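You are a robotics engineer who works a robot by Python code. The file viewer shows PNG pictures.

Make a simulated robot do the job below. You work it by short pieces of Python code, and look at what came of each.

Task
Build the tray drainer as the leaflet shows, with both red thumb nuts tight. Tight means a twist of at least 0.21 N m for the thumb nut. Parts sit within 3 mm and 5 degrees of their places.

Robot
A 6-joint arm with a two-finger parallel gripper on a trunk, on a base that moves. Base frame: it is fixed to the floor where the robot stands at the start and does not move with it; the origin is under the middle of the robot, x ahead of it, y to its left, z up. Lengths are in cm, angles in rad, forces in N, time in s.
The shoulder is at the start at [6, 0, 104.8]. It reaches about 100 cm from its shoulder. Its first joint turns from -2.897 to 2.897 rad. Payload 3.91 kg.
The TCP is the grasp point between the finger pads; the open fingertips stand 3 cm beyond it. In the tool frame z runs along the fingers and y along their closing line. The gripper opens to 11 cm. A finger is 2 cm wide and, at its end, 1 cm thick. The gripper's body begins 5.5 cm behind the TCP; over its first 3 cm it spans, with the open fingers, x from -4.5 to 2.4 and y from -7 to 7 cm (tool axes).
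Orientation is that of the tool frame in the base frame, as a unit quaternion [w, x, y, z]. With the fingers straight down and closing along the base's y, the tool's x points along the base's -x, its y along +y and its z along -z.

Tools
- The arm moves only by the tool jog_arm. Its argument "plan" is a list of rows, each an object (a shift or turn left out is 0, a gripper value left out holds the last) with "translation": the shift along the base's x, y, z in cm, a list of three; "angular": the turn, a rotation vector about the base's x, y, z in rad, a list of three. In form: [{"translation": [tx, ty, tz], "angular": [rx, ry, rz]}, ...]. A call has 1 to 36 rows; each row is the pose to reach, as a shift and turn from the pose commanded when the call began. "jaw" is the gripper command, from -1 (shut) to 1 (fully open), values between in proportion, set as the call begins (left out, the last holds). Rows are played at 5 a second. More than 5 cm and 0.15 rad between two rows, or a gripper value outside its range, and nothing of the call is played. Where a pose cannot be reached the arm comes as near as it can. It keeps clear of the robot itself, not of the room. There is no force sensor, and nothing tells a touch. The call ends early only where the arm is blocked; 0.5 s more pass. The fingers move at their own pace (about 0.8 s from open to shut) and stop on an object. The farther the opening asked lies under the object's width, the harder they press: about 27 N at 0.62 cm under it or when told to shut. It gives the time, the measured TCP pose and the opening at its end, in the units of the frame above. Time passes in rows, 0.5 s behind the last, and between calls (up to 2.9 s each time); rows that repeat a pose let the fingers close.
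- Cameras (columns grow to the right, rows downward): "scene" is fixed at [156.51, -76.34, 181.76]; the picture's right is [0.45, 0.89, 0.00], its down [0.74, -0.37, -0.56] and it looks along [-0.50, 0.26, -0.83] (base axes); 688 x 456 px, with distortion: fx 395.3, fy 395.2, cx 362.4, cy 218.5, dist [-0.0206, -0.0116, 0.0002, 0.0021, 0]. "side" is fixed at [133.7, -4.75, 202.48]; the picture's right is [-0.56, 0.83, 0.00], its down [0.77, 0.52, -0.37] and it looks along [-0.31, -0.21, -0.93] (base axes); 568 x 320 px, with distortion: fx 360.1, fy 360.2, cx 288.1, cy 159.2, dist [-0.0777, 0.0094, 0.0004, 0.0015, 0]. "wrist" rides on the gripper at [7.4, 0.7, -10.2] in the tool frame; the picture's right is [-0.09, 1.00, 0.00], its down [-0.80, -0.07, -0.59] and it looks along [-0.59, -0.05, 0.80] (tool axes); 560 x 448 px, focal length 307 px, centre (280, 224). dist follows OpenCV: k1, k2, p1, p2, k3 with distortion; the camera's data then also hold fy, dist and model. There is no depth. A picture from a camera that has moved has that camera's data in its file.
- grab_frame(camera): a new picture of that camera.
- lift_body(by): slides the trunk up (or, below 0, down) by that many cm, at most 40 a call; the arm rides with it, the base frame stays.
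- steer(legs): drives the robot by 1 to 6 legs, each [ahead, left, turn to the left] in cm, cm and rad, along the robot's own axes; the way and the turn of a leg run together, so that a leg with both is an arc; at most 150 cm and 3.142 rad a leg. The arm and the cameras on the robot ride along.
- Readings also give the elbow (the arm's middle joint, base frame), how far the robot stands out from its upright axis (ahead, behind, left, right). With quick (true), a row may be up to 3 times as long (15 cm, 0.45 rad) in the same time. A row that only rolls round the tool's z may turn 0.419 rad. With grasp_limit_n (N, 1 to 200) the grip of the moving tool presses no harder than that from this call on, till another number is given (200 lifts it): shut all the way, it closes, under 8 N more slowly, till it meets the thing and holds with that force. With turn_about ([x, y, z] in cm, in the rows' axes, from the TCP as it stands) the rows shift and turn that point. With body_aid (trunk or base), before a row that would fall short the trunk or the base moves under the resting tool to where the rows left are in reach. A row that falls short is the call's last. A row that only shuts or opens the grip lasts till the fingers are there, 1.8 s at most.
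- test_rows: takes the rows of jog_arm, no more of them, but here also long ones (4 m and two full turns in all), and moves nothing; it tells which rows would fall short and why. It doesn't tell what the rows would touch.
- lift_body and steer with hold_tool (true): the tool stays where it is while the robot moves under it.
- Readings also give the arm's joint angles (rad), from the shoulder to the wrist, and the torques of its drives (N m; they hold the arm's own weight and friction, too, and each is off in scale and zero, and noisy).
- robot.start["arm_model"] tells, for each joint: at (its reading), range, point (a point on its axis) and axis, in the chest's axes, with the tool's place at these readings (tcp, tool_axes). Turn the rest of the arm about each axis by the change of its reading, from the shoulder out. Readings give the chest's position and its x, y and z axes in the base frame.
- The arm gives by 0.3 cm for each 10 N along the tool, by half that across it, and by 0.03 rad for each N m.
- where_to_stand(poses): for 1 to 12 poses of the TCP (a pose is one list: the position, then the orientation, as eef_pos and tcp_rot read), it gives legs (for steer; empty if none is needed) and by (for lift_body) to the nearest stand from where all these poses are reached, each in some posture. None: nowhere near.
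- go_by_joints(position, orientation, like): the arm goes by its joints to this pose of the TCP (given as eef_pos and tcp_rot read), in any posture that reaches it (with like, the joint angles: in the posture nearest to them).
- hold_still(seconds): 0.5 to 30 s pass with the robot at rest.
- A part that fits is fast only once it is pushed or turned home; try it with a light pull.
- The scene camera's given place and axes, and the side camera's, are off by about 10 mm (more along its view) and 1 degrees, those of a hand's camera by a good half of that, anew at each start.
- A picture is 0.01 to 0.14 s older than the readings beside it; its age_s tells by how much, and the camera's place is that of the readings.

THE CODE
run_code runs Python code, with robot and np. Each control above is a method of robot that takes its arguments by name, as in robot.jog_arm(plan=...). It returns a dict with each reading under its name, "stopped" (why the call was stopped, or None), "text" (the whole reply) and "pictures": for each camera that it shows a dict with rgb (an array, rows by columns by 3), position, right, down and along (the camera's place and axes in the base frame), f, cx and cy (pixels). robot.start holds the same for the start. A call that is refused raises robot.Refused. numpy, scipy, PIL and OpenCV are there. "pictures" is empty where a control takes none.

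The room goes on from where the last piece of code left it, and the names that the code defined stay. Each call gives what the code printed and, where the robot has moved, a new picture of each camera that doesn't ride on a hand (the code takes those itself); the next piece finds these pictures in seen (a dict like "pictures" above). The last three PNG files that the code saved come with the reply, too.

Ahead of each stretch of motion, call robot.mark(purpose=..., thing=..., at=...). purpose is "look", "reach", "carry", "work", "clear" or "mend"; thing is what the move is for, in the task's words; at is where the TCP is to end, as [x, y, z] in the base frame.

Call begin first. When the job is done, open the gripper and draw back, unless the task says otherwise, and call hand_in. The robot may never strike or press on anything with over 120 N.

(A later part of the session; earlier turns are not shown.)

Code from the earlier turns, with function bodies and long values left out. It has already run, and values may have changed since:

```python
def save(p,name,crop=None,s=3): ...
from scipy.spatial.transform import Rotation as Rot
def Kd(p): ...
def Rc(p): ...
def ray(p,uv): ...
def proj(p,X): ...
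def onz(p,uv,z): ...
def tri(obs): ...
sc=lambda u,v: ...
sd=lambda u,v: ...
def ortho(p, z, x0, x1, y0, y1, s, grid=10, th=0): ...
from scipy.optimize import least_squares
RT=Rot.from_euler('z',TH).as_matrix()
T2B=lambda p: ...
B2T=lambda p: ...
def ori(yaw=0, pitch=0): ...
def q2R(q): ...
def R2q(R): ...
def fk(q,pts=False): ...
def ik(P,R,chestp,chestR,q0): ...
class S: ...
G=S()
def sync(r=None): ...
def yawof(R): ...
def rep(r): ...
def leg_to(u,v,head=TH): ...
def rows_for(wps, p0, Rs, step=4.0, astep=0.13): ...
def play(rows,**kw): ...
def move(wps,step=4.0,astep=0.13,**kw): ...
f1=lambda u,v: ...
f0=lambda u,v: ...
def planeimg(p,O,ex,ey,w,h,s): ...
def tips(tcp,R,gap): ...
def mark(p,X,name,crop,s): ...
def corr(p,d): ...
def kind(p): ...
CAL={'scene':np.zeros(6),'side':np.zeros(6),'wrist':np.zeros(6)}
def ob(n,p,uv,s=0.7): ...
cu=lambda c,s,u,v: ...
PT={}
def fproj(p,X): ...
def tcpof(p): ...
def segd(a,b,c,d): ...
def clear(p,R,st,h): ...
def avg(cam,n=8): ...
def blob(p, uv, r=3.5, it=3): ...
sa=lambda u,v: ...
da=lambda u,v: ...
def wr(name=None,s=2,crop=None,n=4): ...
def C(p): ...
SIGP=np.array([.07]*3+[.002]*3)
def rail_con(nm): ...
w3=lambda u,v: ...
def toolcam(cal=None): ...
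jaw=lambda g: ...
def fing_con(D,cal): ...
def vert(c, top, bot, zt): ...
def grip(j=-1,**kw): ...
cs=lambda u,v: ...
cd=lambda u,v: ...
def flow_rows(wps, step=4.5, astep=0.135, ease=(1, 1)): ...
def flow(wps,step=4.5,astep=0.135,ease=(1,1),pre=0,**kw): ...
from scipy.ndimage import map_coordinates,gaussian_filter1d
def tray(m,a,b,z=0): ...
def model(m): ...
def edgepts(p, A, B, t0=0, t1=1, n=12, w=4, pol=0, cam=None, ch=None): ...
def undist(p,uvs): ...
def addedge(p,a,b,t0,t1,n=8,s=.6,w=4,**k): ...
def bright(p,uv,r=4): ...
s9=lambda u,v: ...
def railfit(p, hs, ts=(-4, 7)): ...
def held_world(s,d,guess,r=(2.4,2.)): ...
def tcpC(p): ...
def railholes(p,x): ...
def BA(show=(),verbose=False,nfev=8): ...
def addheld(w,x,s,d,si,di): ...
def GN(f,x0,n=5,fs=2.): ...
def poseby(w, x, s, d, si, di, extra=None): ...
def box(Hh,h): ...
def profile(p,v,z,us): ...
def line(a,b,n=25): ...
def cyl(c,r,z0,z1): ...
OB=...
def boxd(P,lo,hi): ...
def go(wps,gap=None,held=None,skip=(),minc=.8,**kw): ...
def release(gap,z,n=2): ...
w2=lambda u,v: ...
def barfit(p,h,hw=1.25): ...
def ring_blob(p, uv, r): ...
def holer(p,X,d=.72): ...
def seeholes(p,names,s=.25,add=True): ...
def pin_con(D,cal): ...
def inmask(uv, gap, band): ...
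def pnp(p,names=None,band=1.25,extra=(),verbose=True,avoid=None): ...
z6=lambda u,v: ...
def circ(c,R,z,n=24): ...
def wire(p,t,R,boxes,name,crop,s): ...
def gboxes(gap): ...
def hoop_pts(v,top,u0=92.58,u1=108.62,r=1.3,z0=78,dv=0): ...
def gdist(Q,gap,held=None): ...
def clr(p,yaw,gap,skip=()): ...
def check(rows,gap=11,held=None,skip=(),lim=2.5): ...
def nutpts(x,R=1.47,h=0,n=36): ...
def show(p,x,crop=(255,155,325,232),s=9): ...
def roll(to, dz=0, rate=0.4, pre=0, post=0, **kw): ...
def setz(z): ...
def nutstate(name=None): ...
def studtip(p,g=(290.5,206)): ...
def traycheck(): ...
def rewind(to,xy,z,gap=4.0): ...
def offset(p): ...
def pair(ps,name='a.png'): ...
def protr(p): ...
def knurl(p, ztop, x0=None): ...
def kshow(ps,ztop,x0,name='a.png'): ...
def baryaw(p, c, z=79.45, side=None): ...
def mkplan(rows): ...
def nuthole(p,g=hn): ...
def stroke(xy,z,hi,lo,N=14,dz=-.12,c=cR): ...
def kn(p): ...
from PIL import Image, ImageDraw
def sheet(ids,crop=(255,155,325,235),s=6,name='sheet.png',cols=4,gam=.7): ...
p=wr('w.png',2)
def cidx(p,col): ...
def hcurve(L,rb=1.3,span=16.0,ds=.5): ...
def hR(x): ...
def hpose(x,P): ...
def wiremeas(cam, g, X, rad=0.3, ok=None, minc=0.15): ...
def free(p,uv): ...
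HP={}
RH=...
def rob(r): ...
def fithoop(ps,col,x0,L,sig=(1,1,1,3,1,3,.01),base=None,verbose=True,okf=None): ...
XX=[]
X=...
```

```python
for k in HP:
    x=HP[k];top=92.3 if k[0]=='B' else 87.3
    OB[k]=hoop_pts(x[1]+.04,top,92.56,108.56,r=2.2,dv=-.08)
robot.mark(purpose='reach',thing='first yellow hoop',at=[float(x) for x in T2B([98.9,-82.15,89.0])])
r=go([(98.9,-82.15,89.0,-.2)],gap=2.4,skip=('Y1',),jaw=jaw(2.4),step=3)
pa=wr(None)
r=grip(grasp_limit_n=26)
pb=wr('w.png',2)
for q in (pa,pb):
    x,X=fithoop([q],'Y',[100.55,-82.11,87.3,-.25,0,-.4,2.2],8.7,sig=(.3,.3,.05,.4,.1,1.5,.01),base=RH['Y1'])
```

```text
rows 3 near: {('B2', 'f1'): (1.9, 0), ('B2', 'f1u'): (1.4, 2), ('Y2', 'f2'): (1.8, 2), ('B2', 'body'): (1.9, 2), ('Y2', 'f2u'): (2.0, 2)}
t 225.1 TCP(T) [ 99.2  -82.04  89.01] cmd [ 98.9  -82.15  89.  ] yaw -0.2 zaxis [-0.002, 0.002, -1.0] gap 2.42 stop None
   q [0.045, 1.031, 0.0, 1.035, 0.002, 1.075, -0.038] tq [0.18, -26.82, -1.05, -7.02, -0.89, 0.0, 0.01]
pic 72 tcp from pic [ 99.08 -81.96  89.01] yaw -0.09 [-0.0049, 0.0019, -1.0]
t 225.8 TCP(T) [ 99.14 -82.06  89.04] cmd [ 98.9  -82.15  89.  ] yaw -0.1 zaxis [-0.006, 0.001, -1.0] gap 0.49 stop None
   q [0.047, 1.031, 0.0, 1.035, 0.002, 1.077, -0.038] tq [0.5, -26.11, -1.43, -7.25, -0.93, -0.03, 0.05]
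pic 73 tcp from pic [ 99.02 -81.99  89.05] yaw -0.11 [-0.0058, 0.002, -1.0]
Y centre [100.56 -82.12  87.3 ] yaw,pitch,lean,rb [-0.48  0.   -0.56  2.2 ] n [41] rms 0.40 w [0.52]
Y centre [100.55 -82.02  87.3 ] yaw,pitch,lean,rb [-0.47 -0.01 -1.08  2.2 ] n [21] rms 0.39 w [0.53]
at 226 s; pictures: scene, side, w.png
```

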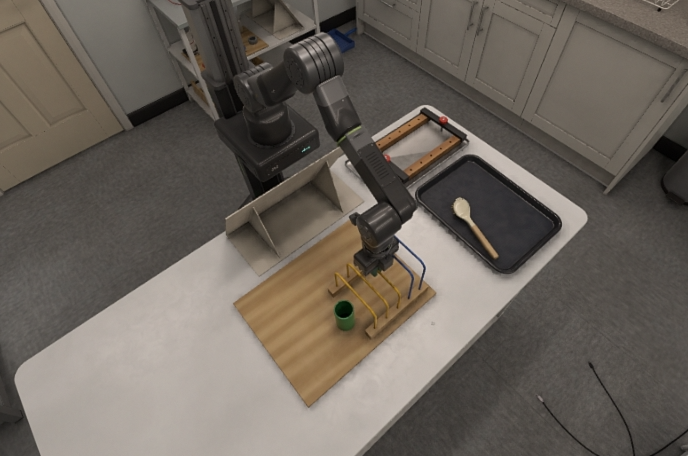

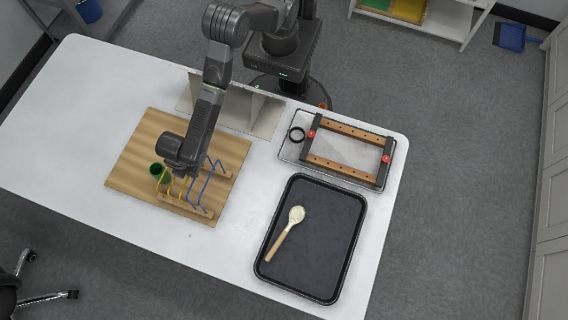

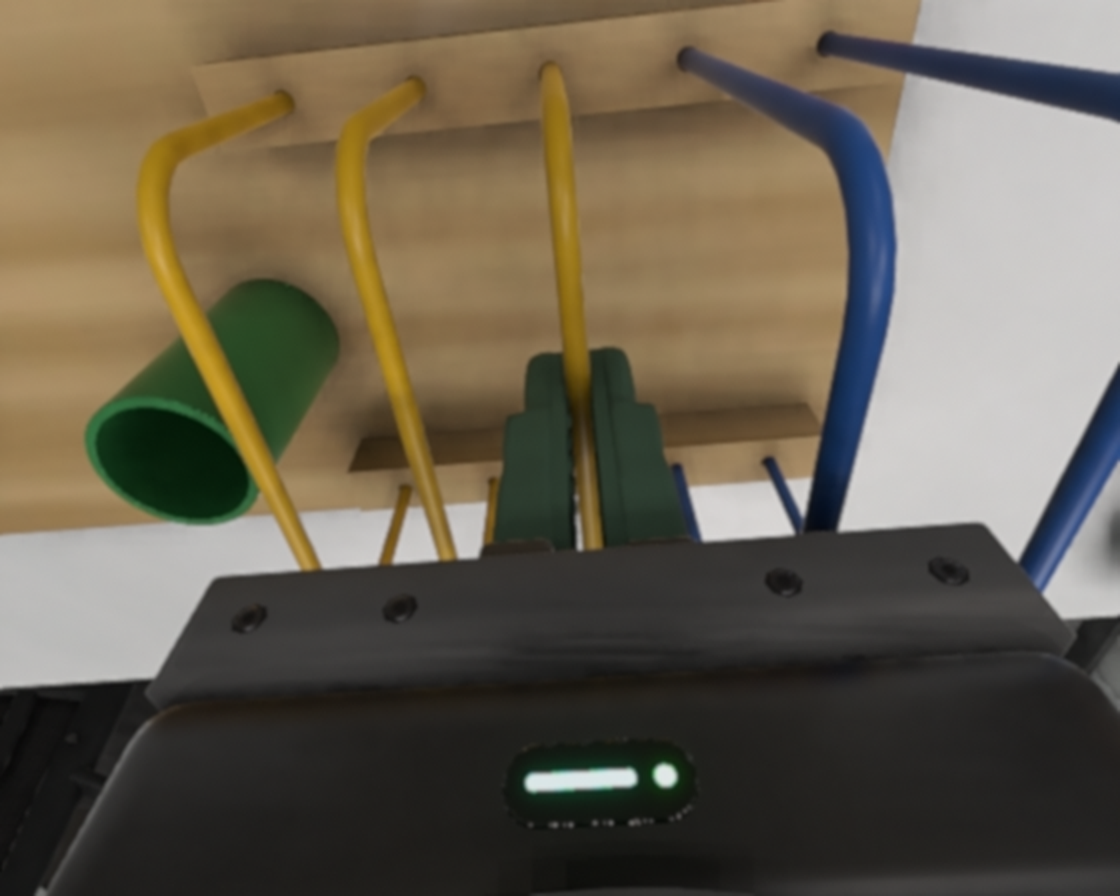

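```python
print(PT['N5'],PT['F5'])
del OB['Y1']
HY=([-9.9,-.35,1.4],[6.9,.35,13.3])
robot.mark(purpose='carry',thing='first yellow hoop',at=[float(x) for x in T2B([66.45,-29.3,93.5])])
r=go([(98.9,-82.15,93,-.2),(98.8,-82.1,103,-.2),(96.5,-79.3,108.3,-.2),(90,-69,108,-.2),(75,-42,101,-.3),(67,-30.3,96,-.3),(66.45,-29.3,93.5,-.3)],held=HY,skip=('rack',),minc=.7)
p=wr('w.png',2);t,R=pnp(p,band=.4)
```

```text
[ 60.09 -29.17  78.25] [ 76.11 -29.24  78.27]
rows 20 near: {('B2', 'f1u'): (2.3, 0), ('B2', 'held'): (2.2, 5), ('B1', 'held'): (2.3, 6)}
t 230.9 TCP(T) [ 66.93 -29.23  93.35] cmd [ 66.45 -29.3   93.5 ] yaw -0.1 zaxis [0.0, 0.0, -1.0] gap 0.49 stop None
   q [-1.066, 0.778, 0.0, 1.412, 0.002, 0.949, 1.077] tq [0.37, -22.23, -1.09, -6.57, -0.82, -0.01, 0.11]
pic 74 tcp from pic [ 66.7  -29.23  93.3 ] yaw -0.14 [-0.0017, -0.0012, -1.0]
pnp {'N1': 4.1, 'N2': 0.1, 'N3': 0.1, 'N4': 0.1, 'N6': 0.3, 'N7': 14.5, 'F1': 8.2, 'F2': 0.8, 'F3': 0.9, 'F7': 4.0} corr [ 0.03 -0.04 -0.08] [-0.02  0.05 -0.04]
  tcp [ 66.64 -29.17  93.34] cmd [ 66.45 -29.3   93.5 ] yaw -0.09 [-0.0013, -0.001, -1.0]
at 231 s; pictures: scene, side, w.png
```

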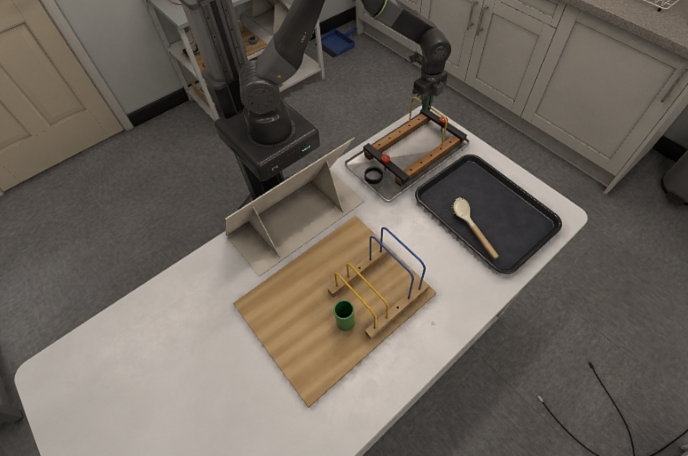

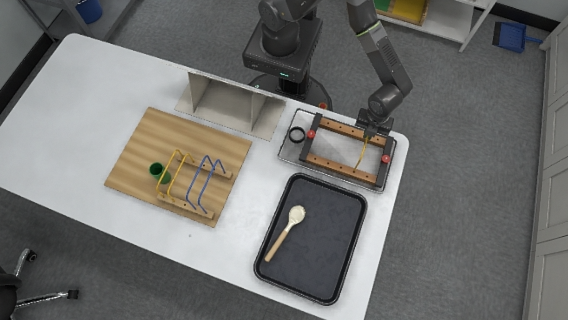

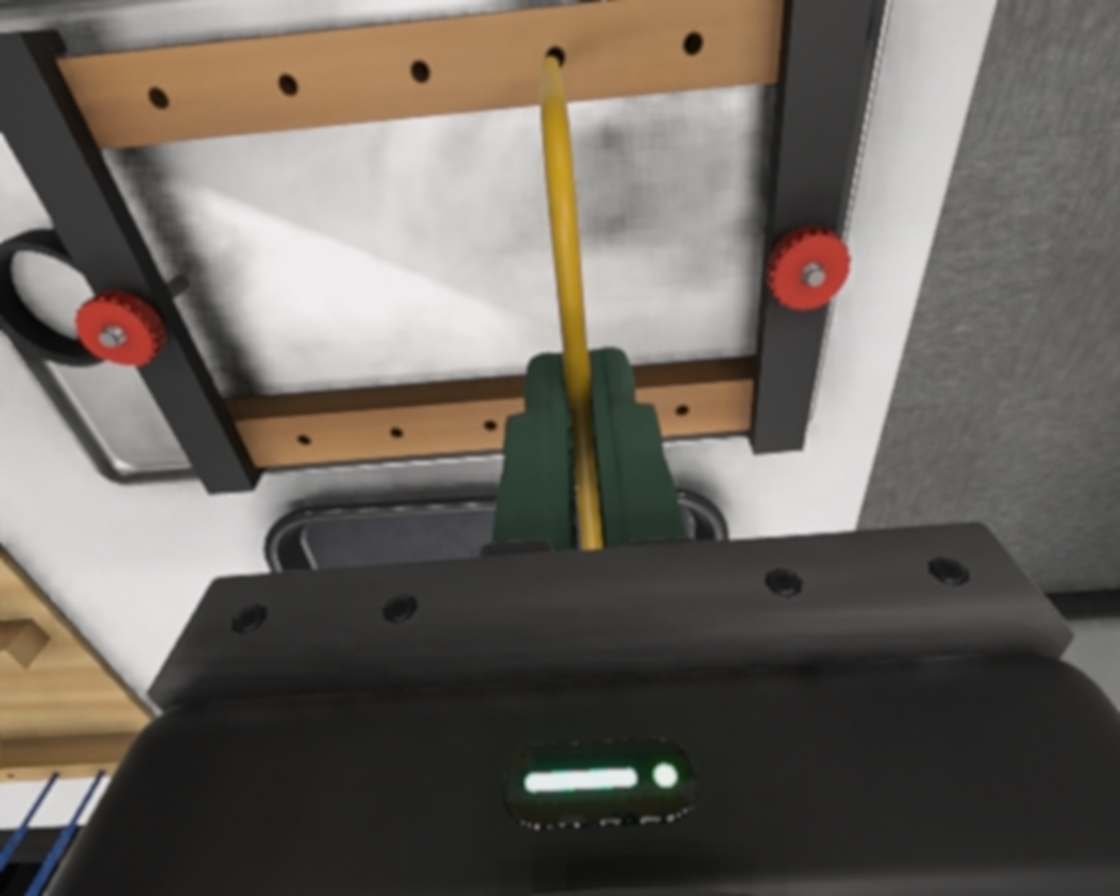

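```python
MID=[a+str(i) for a in'NF' for i in range(2,7)]
t,R=pnp(p,names=['N2','N3','N4','N6','F2','F3','F4','F6'][:4]+['F2','F3'],band=.3)
ps=avg('scene',10);pd=avg('side',10)
save(p,'a.png',(245,5,310,75),14)
a=Image.fromarray(ps['rgb']).crop((395,85,470,160)).resize((900,900),Image.BICUBIC)
b=Image.fromarray(pd['rgb']).crop((335,115,395,175)).resize((900,900),Image.BICUBIC)
im=Image.new('RGB',(1800,900));im.paste(a,(0,0));im.paste(b,(900,0));im.save('b.png')
```

```text
pnp {'N2': 0.3, 'N3': 0.1, 'N4': 0.1, 'N6': 0.3, 'F2': 0.3, 'F3': 0.4} corr [ 0.04 -0.04 -0.14] [-0.13  0.04 -0.02]
  tcp [ 66.61 -29.16  93.41] cmd [ 66.45 -29.3   93.5 ] yaw -0.11 [0.0006, -0.0011, -1.0]
at 231 s; pictures: a.png, b.png
```

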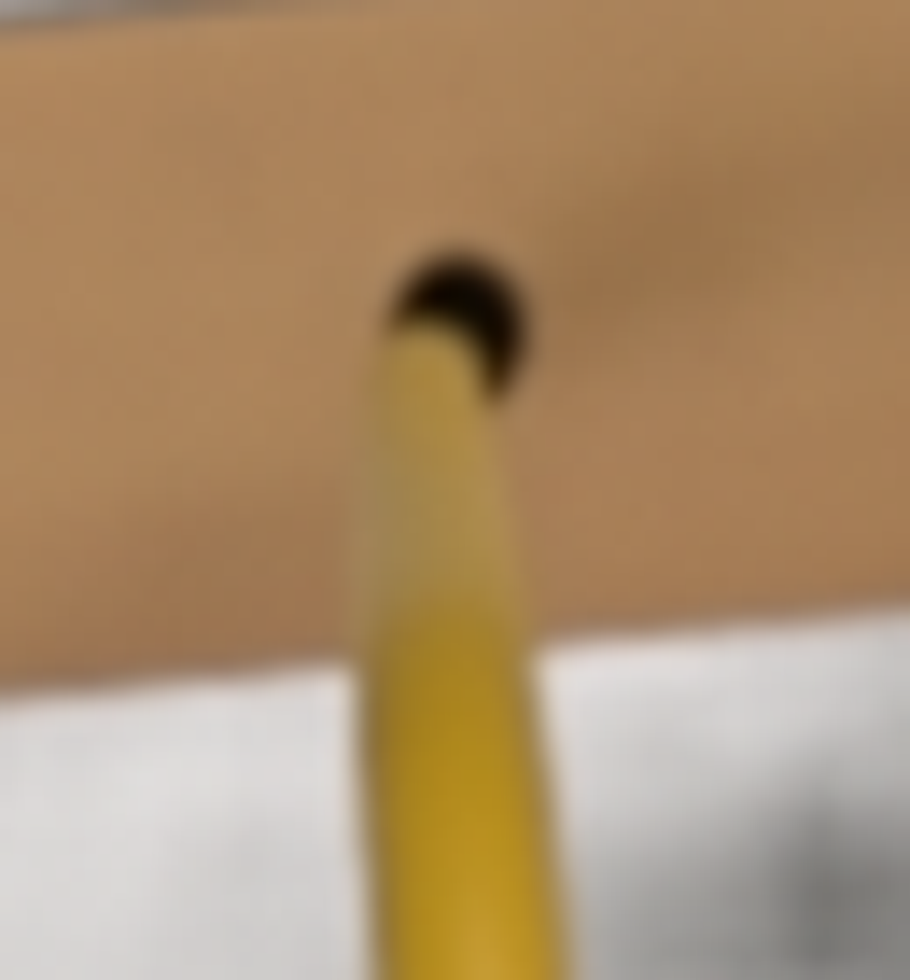

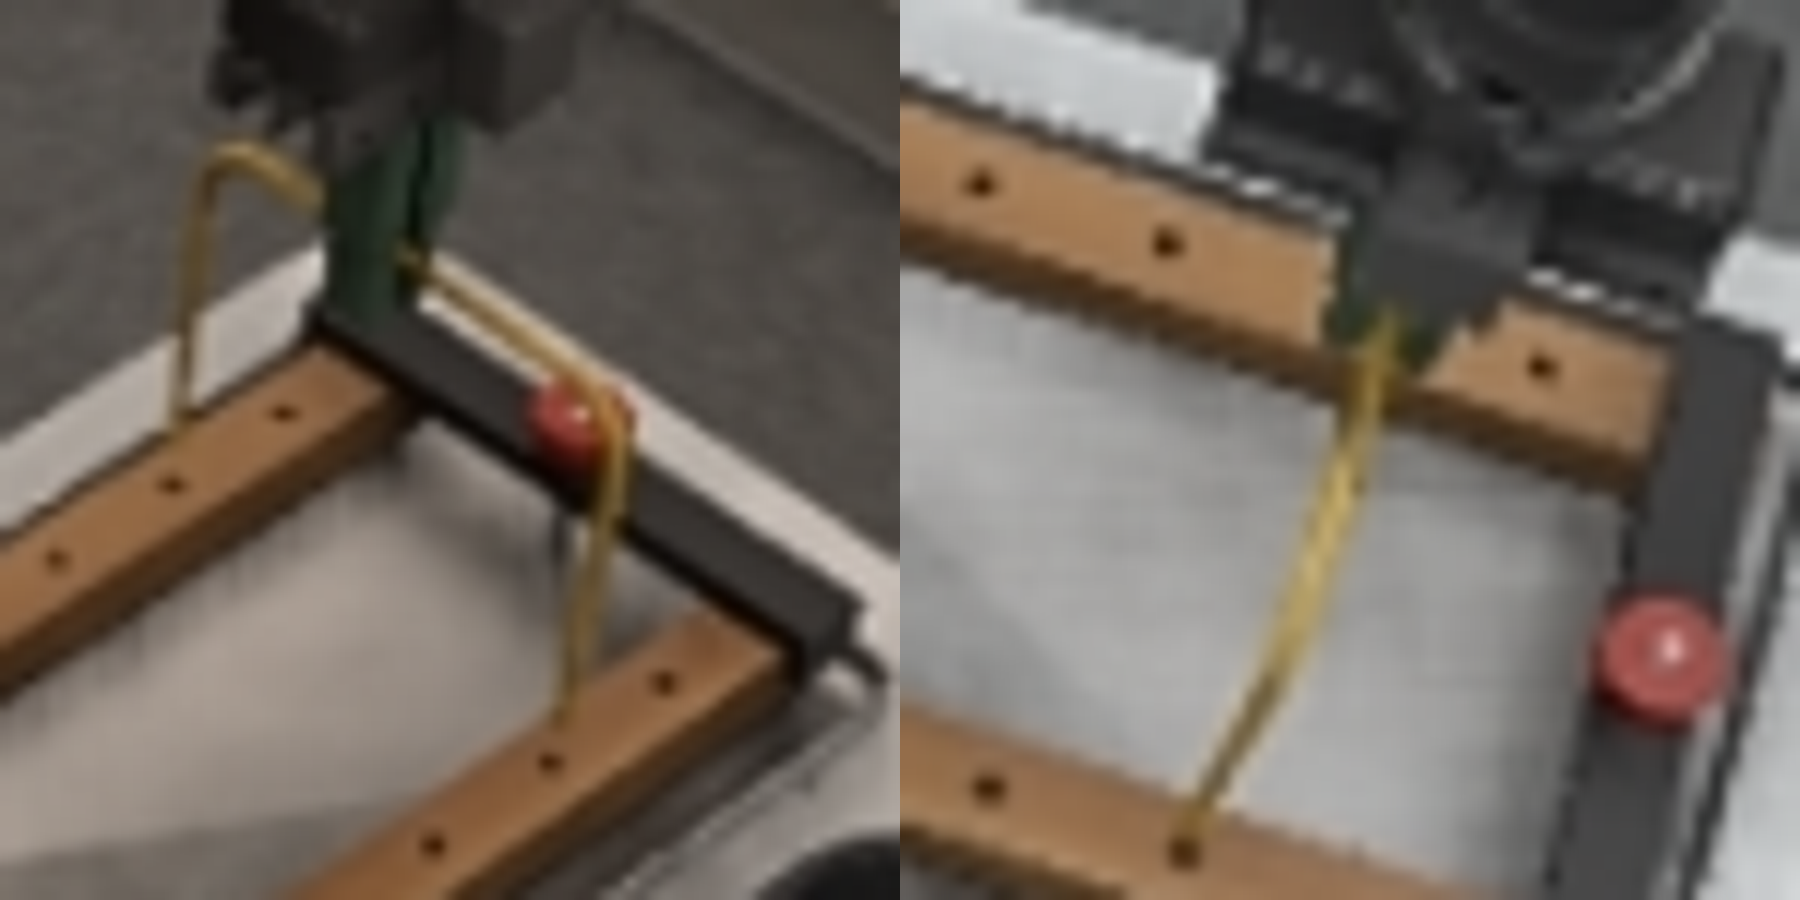

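```python
def z2p(x,y,crop,s): return np.array([crop[0]+(x+.5)/s-.5,crop[1]+(y+.5)/s-.5])
cs=C(ps);cd=C(pd)
for n,uv in (('N5',z2p(170,484,(395,85),12)),('F5',z2p(548,762,(395,85),12))): print(n,fproj(cs,T2B(PT[n]))-blob(ps,uv,2.2))
print('F5 side',fproj(cd,T2B(PT['F5']))-blob(pd,z2p(283,852,(335,115),15),2.2))
for n,uv in (('N5',z2p(179,434,(395,85),12)),('F5',z2p(562,726,(395,85),12))):
    zs=np.linspace(78,83,101);d=np.linalg.norm(fproj(cs,T2B(np.c_[0*zs+PT[n][0],0*zs+PT[n][1],zs]))-uv,axis=1);print(n,'tip z',zs[d.argmin()],d.min())
for z in(80,80.3,80.6): print(B2T(onz(C(p),z2p(430,375,(245,5),14),z)))
print('hole',B2T(onz(C(p),z2p(459,332,(245,5),14),78.25)))
x,X=fithoop([p,ps,pd],'Y',[t[0]+1.5,t[1],t[2]-1.7,-.3,0,-1,2.2],10.5,sig=(.1,.1,.1,.5,.3,1.5,.01))
print('tips',hpose(x,np.array([[-8,0,-11.3],[8,0,-11.3]])))
x,X=fithoop([p],'Y',[t[0]+1.5,t[1],t[2]-1.7,-.3,0,-1,2.2],10.5,sig=(.1,.1,.1,.5,.3,1.5,.01))
print('tips',hpose(x,np.array([[-8,0,-11.3],[8,0,-11.3]])))
print('wire in tool', (x[:3]-t)@R, 'tool yaw',yawof(RT@R))
```

```text
N5 [-0.13 -0.1 ]
F5 [0.11 0.14]
F5 side [-0.09  0.35]
N5 tip z 80.3 0.23111876098692222
F5 tip z 79.9 0.1979981720202724
[ 60.12 -29.31  80.  ]
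[ 60.09 -29.3   80.3 ]
[ 60.07 -29.3   80.6 ]
hole [ 60.09 -29.16  78.25]
Y centre [ 68.11 -29.19  91.81] yaw,pitch,lean,rb [-0.16  0.03 -0.35  2.2 ] n [25, 56, 18] rms 0.27 w [0.41, 1.09, 1.04]
tips [[ 60.1  -29.23  80.51]
 [ 76.1  -29.28  80.5 ]]
Y centre [ 68.12 -29.2   91.71] yaw,pitch,lean,rb [-0.19 -0.   -0.33  2.2 ] n [25] rms 0.30 w [0.42]
tips [[ 60.12 -29.23  80.41]
 [ 76.12 -29.29  80.41]]
wire in tool [-1.51 -0.03  1.7 ] tool yaw -0.10612375146932687
at 231 s; pictures: none, as the robot has not moved
```

```python
def nudge(du=0,dv=0,dz=0,dyaw=0,step=1.0,**kw):
    q=B2T(G.p)+[du,dv,dz];R=Rot.from_euler('z',np.radians(dyaw)).as_matrix()@G.R
    r=move([(tuple(q),R if dyaw else None)],step=step,**kw);G.yaw+=dyaw;return r
nudge(0,.12,-1.55,-.1)
p=wr(None);t,R=pnp(p,names=['N2','N3','N4','N6','F2','F3'],band=.3)
save(p,'a.png',(245,5,310,75),14)
print(z2p(430,375,(245,5),14),(fproj(C(p),T2B(PT['N5']))-[245,5]+.5)*14)
```

```text
t 231.8 TCP(T) [ 66.83 -29.07  91.95] cmd [ 66.45 -29.18  91.95] yaw -0.1 zaxis [0.0, 0.0, -1.0] gap 0.49 stop None
   q [-1.07, 0.803, 0.0, 1.417, 0.0, 0.922, 1.079] tq [0.18, -21.96, -0.68, -6.33, -0.85, -0.04, 0.1]
pic 75 tcp from pic [ 66.69 -29.12  91.93] yaw -0.11 [-0.0038, 0.0004, -1.0]
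pnp {'N2': 0.3, 'N3': 0.1, 'N4': 0.1, 'N6': 0.3, 'F2': 0.4, 'F3': 0.5} corr [ 0.03 -0.11 -0.18] [-0.17  0.02 -0.02]
  tcp [ 66.53 -29.07  92.04] cmd [ 66.45 -29.18  91.95] yaw -0.09 [-0.0008, 0.0002, -1.0]
[275.25  31.32] [438.24 383.26]
at 232 s; pictures: scene, side, a.png
```

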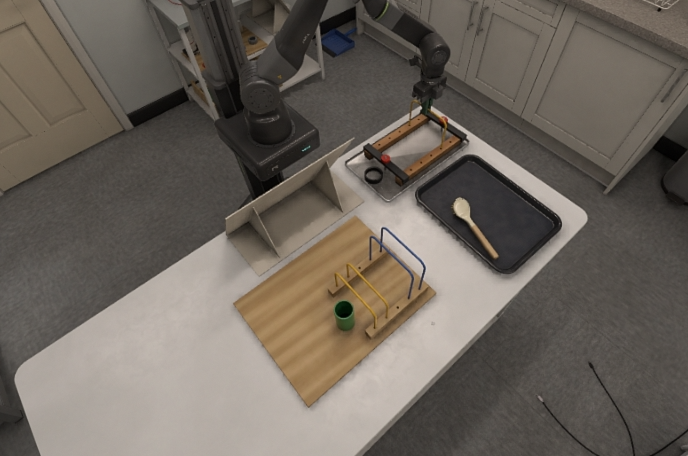

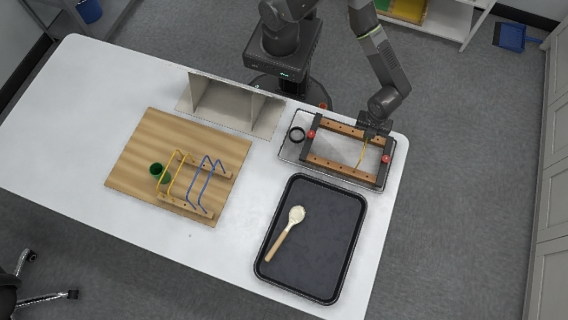

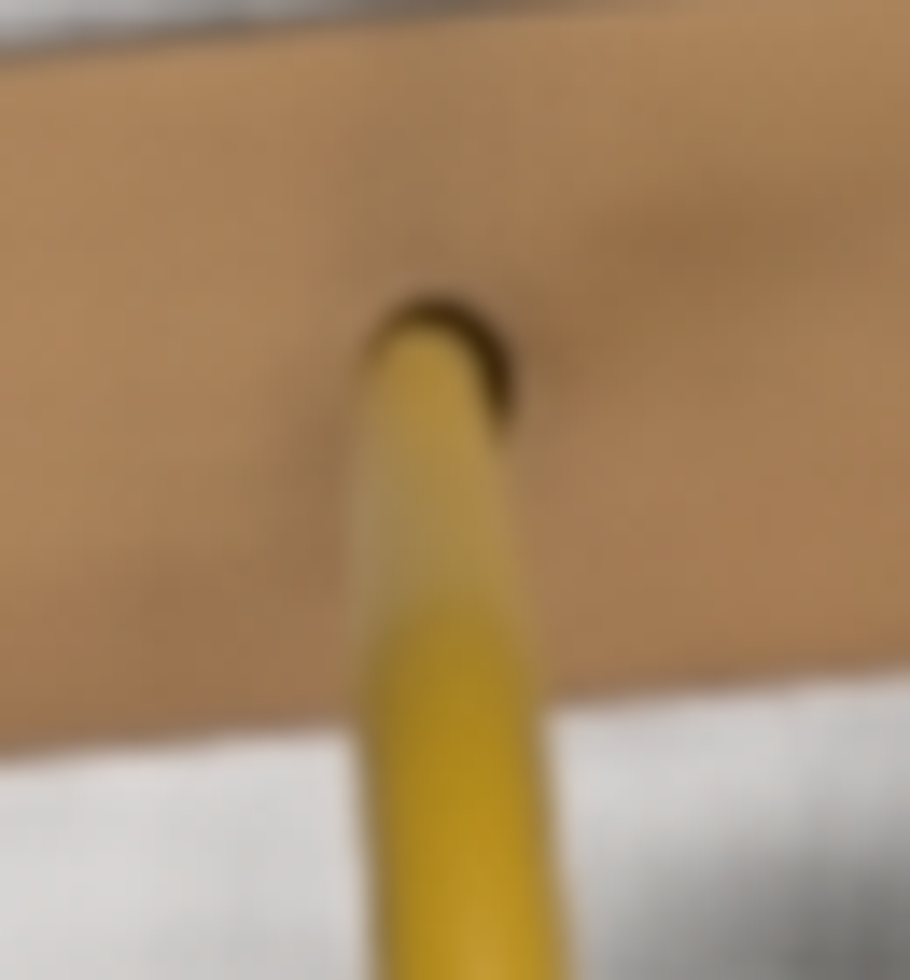

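```python
r=nudge(.05,.03,-1.45,step=.5)
p=wr(None);t,R=pnp(p,names=['N2','N3','N4','N6','F2','F3'],band=.3)
def two(n=6,cs=(395,85,470,160),cd=(335,115,395,175),name='b.png'):
    global ps,pd
    ps=avg('scene',n);pd=avg('side',n)
    a=Image.fromarray(ps['rgb']).crop(cs).resize((900,900),Image.BICUBIC)
    b=Image.fromarray(pd['rgb']).crop(cd).resize((900,900),Image.BICUBIC)
    im=Image.new('RGB',(1800,900));im.paste(a,(0,0));im.paste(b,(900,0));im.save(name)
two()
save(p,'a.png',(200,0,380,280),4)
```

```text
t 232.9 TCP(T) [ 66.86 -29.05  90.48] cmd [ 66.5  -29.15  90.5 ] yaw -0.1 zaxis [-0.002, -0.002, -1.0] gap 0.49 stop None
   q [-1.07, 0.827, 0.0, 1.421, 0.002, 0.894, 1.079] tq [0.11, -21.64, -0.94, -6.13, -0.91, -0.08, 0.1]
pic 76 tcp from pic [ 66.65 -29.08  90.55] yaw -0.13 [-0.0027, -0.001, -1.0]
pnp {'N2': 0.3, 'N3': 0.1, 'N4': 0.1, 'N6': 0.3, 'F2': 0.3, 'F3': 0.4} corr [ 0.07 -0.08 -0.11] [-0.15  0.05 -0.01]
  tcp [ 66.55 -29.    90.61] cmd [ 66.5  -29.15  90.5 ] yaw -0.09 [0.0, -0.0006, -1.0]
at 233 s; pictures: scene, side, b.png, a.png
```

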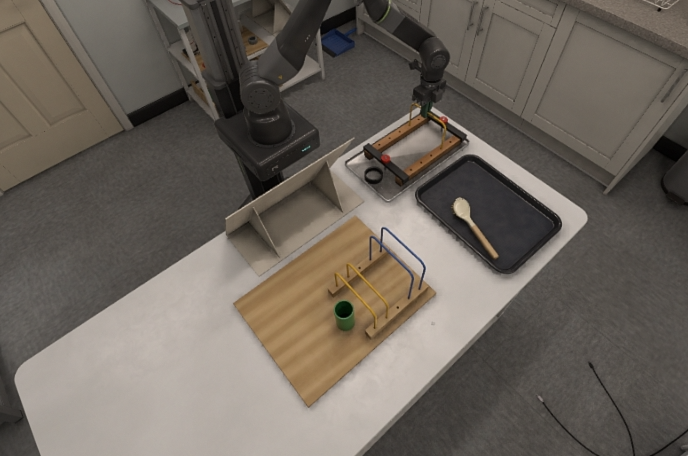

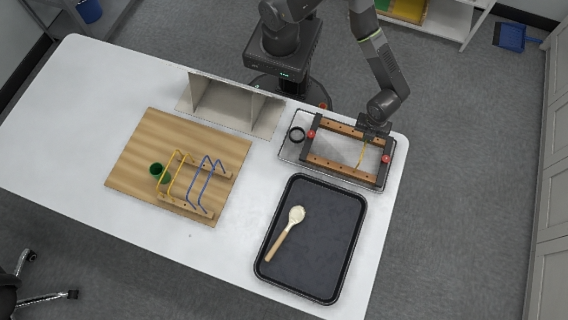

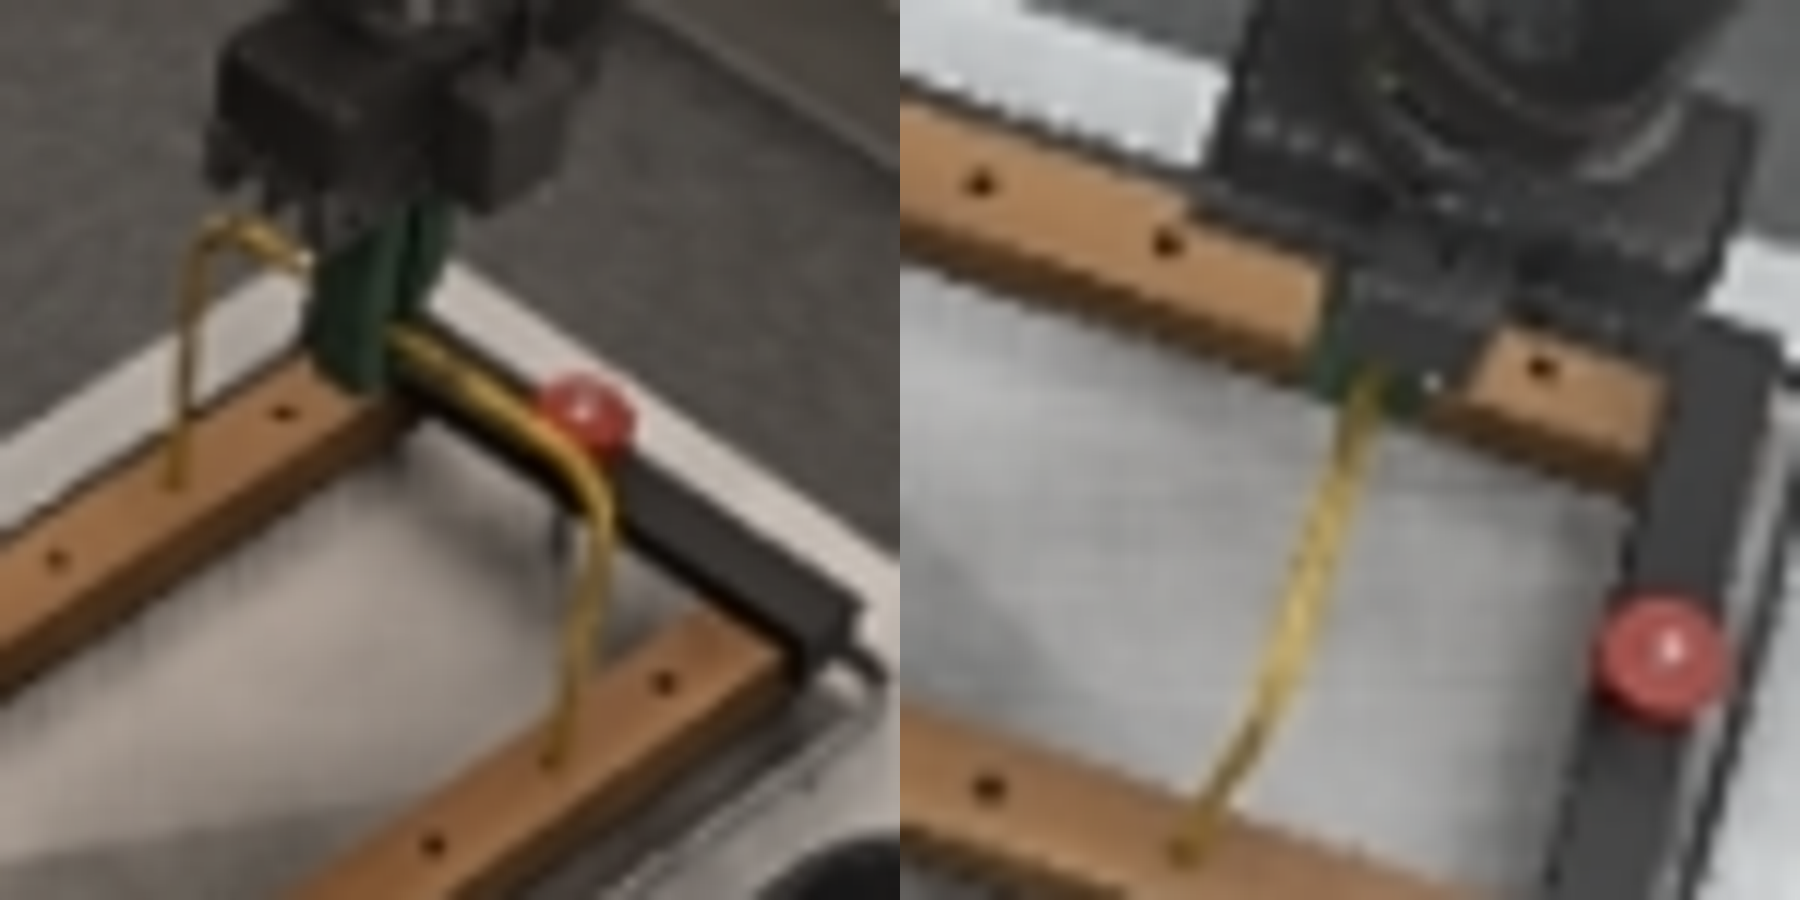

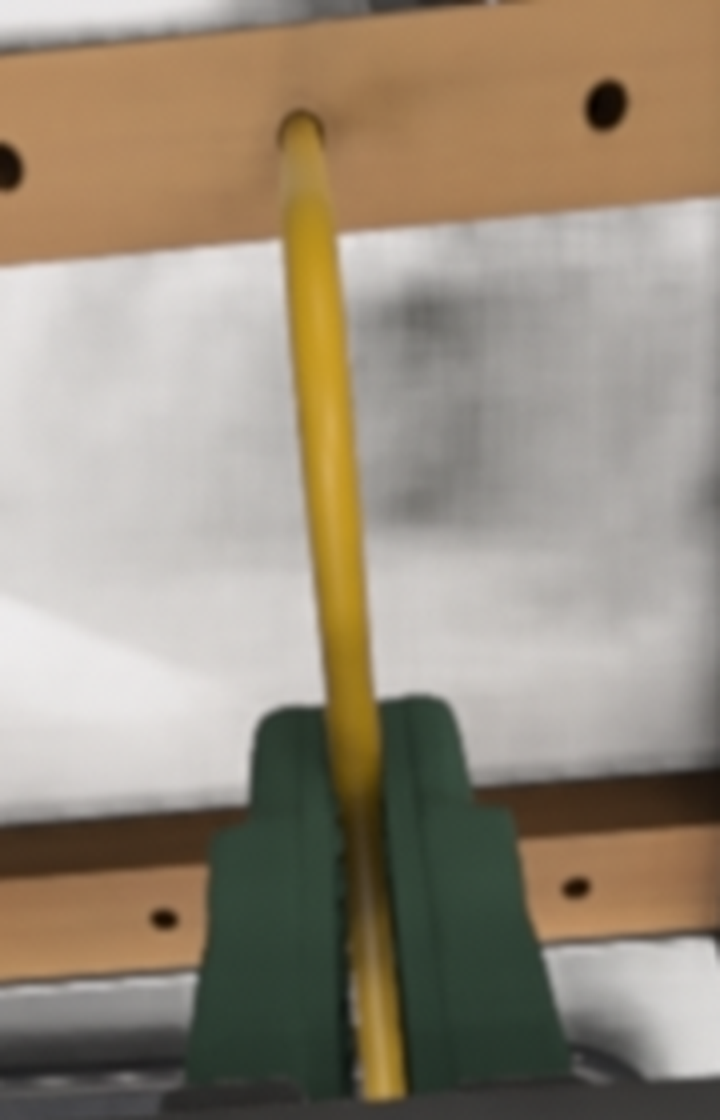

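```python
robot.mark(purpose='work',thing='first yellow hoop',at=[float(x) for x in T2B([66.5,-29.17,88.7])])
r=nudge(0,-.02,-1.5,step=.5)
p=wr(None);t,R=pnp(p,names=['N2','N3','N4','N6','F2','F3'],band=.3)
```

```text
t 233.9 TCP(T) [ 66.7  -29.13  89.26] cmd [ 66.5  -29.17  89.  ] yaw -0.1 zaxis [-0.002, -0.002, -1.0] gap 0.49 stop None
   q [-1.068, 0.848, 0.0, 1.428, 0.003, 0.864, 1.077] tq [1.39, -19.03, -0.91, -4.15, -0.65, -0.1, 0.05]
pic 77 tcp from pic [ 66.68 -29.28  89.23] yaw -0.09 [-0.0035, 0.0008, -1.0]
pnp {'N2': 0.2, 'N3': 0.1, 'N4': 0.1, 'N6': 0.2, 'F2': 0.3, 'F3': 0.3} corr [ 0.17 -0.13 -0.18] [-0.19  0.05 -0.  ]
  tcp [ 66.52 -29.08  89.33] cmd [ 66.5  -29.17  89.  ] yaw -0.06 [-0.0001, 0.0012, -1.0]
at 234 s; pictures: scene, side
```

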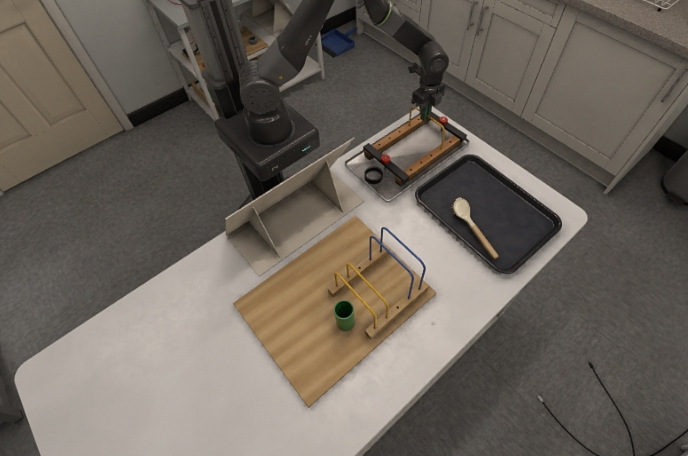

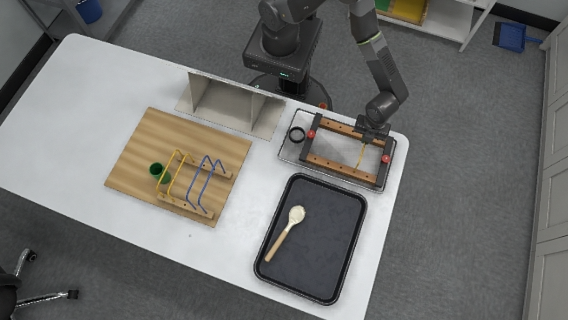

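```python
p0=p
r=nudge(0,0,-.5,step=.25)
p=wr(None);t,R=pnp(p,names=['N2','N3','N4','N6','F2','F3'],band=.3)
def pair(ps_,crop,s,name='a.png'):
    W=(crop[2]-crop[0])*s;H=(crop[3]-crop[1])*s;im=Image.new('RGB',(W*len(ps_),H))
    for k,q in enumerate(ps_): im.paste(Image.fromarray(q['rgb']).crop(crop).resize((W,H),Image.BICUBIC),(k*W,0))
    im.save(name)
pair([G.pics[76],p0,p],(240,10,330,280),4)
two()
```

```text
t 234.7 TCP(T) [ 66.69 -29.12  89.24] cmd [ 66.5  -29.17  88.5 ] yaw -0.2 zaxis [0.003, 0.004, -1.0] gap 0.49 stop None
   q [-1.07, 0.85, 0.0, 1.429, 0.0, 0.857, 1.079] tq [-0.71, -13.13, -1.32, -1.11, 0.12, 0.21, 0.11]
pic 78 tcp from pic [ 66.61 -29.14  89.25] yaw -0.14 [0.0004, 0.0024, -1.0]
pnp {'N2': 0.3, 'N3': 0.1, 'N4': 0.1, 'N6': 0.3, 'F2': 0.2, 'F3': 0.4} corr [ 0.07 -0.1  -0.09] [-0.2   0.09 -0.04]
  tcp [ 66.52 -29.04  89.29] cmd [ 66.5  -29.17  88.5 ] yaw -0.06 [0.004, 0.003, -1.0]
at 235 s; pictures: scene, side, a.png, b.png
```

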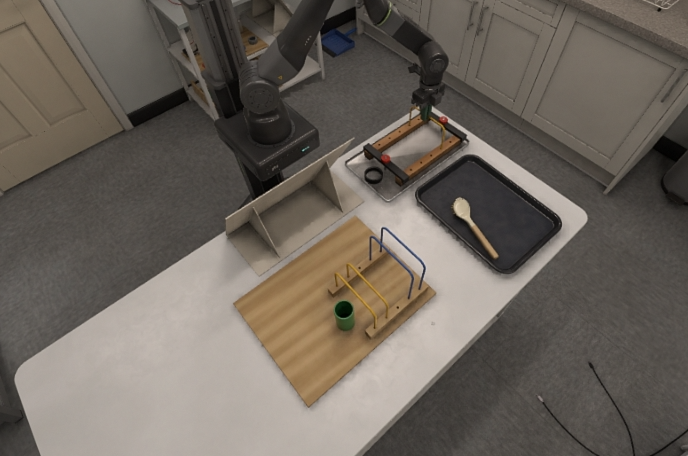

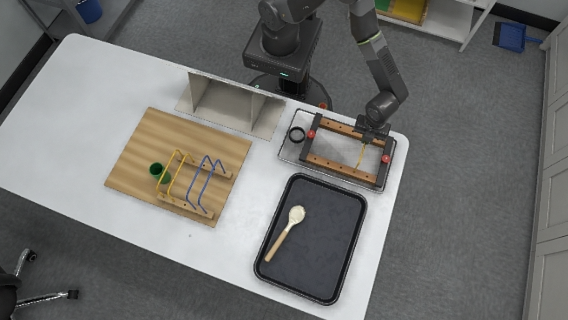

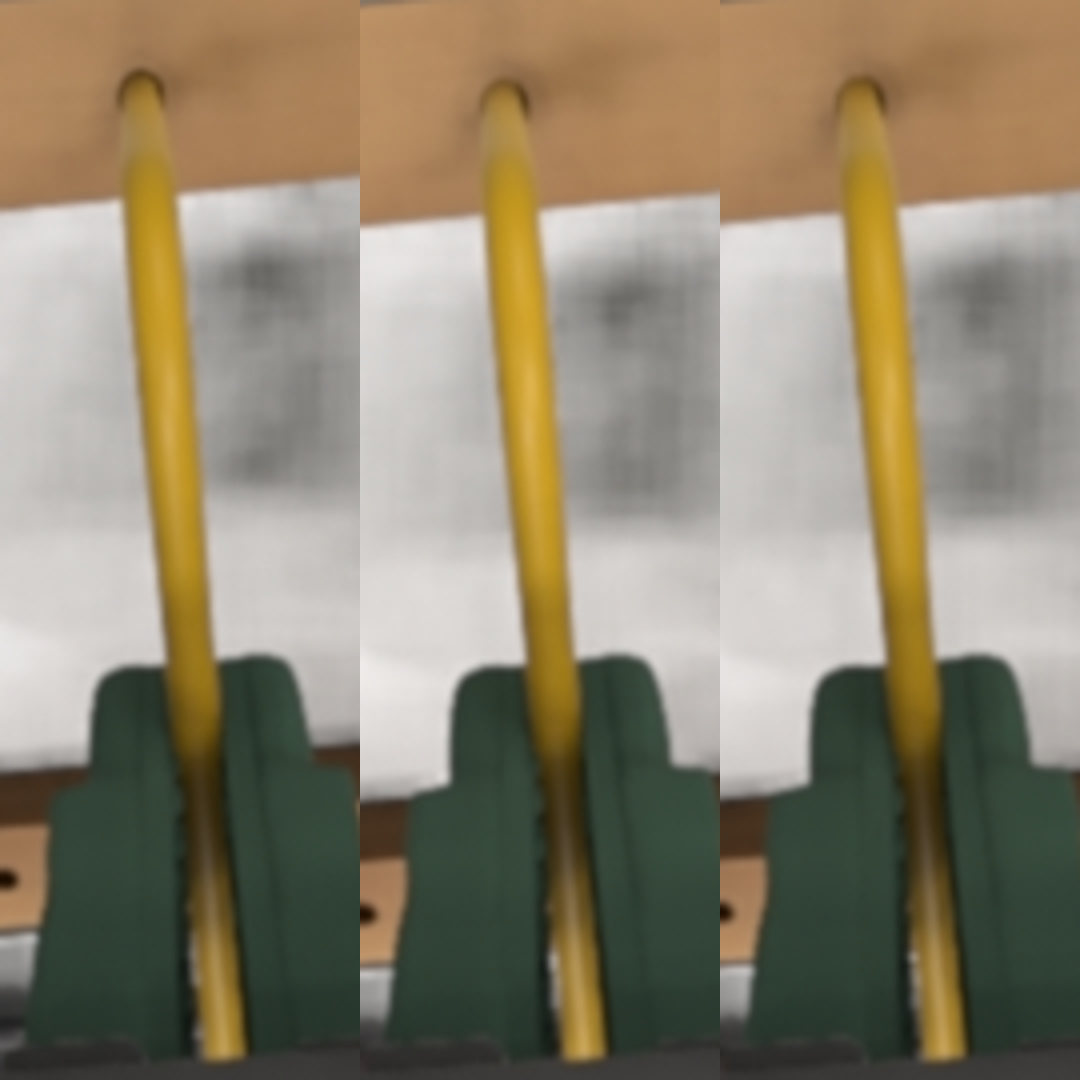

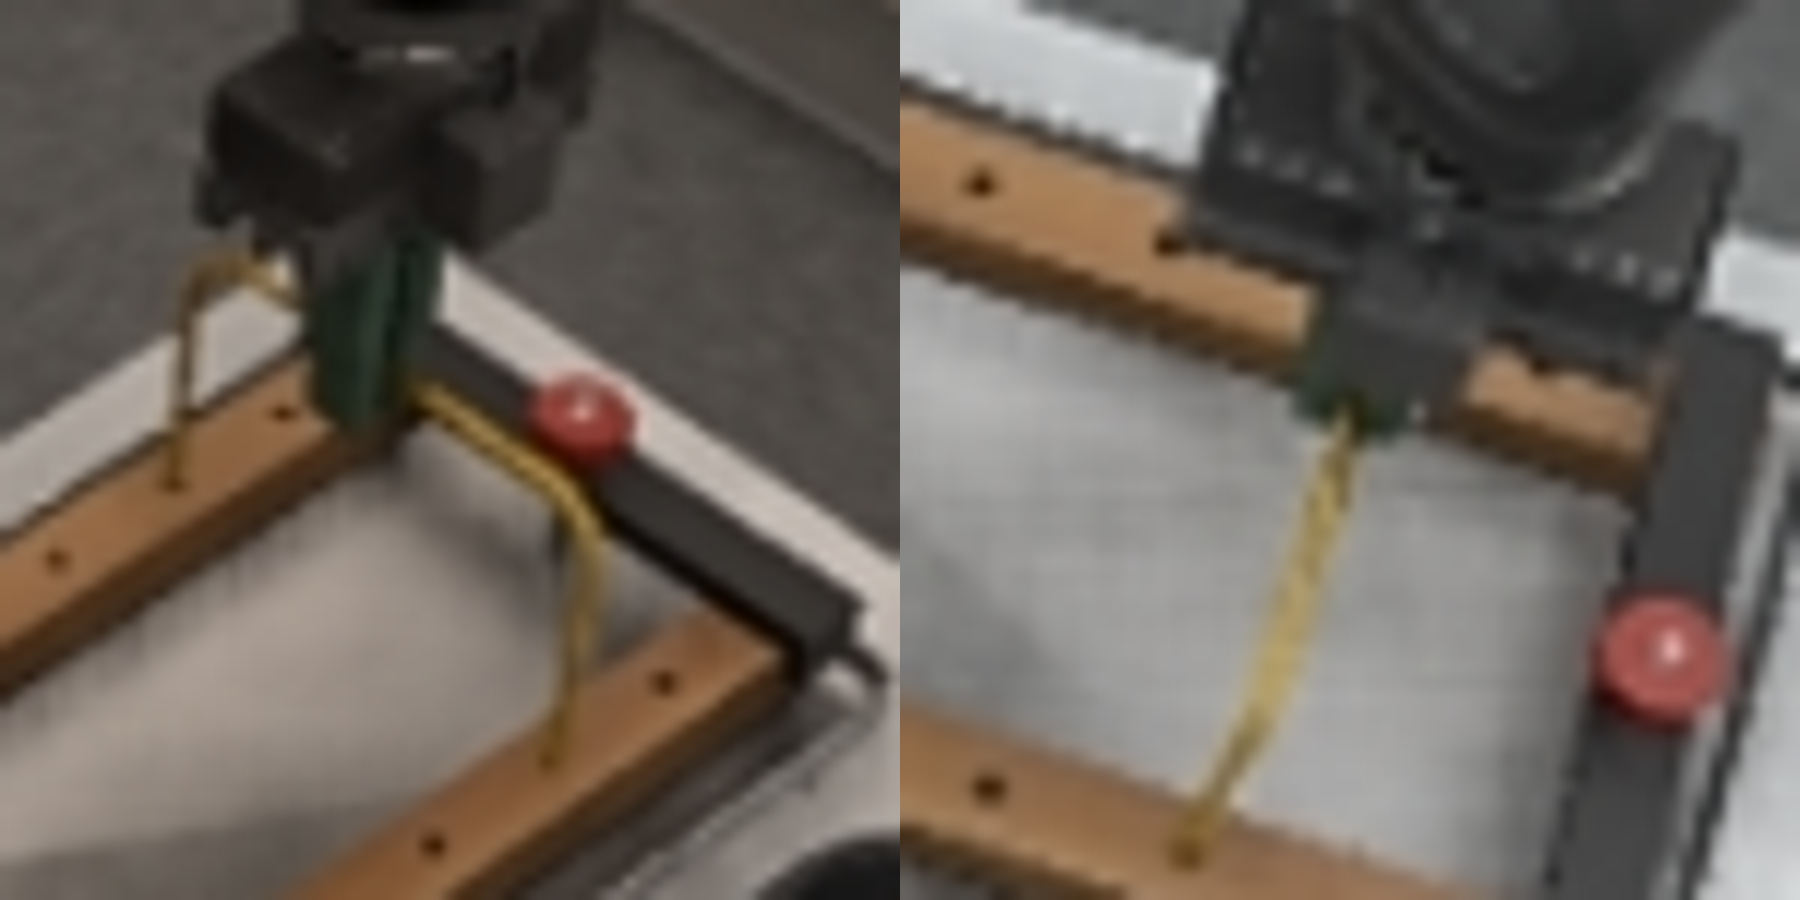

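```python
import glob,os
print(sorted(glob.glob('*.png')))
im=Image.new('RGB',(1680,1344))
for k in range(9):
    t_=Image.fromarray(G.pics[k]['rgb']);ImageDraw.Draw(t_).text((4,4),str(k),fill=(255,0,0));im.paste(t_,((k%3)*560,(k//3)*448))
im.save('sheet.png')
```

```text
['a.png', 'b.png', 'c.png', 'd.png', 'sheet.png', 'w.png']
at 235 s; pictures: sheet.png
```

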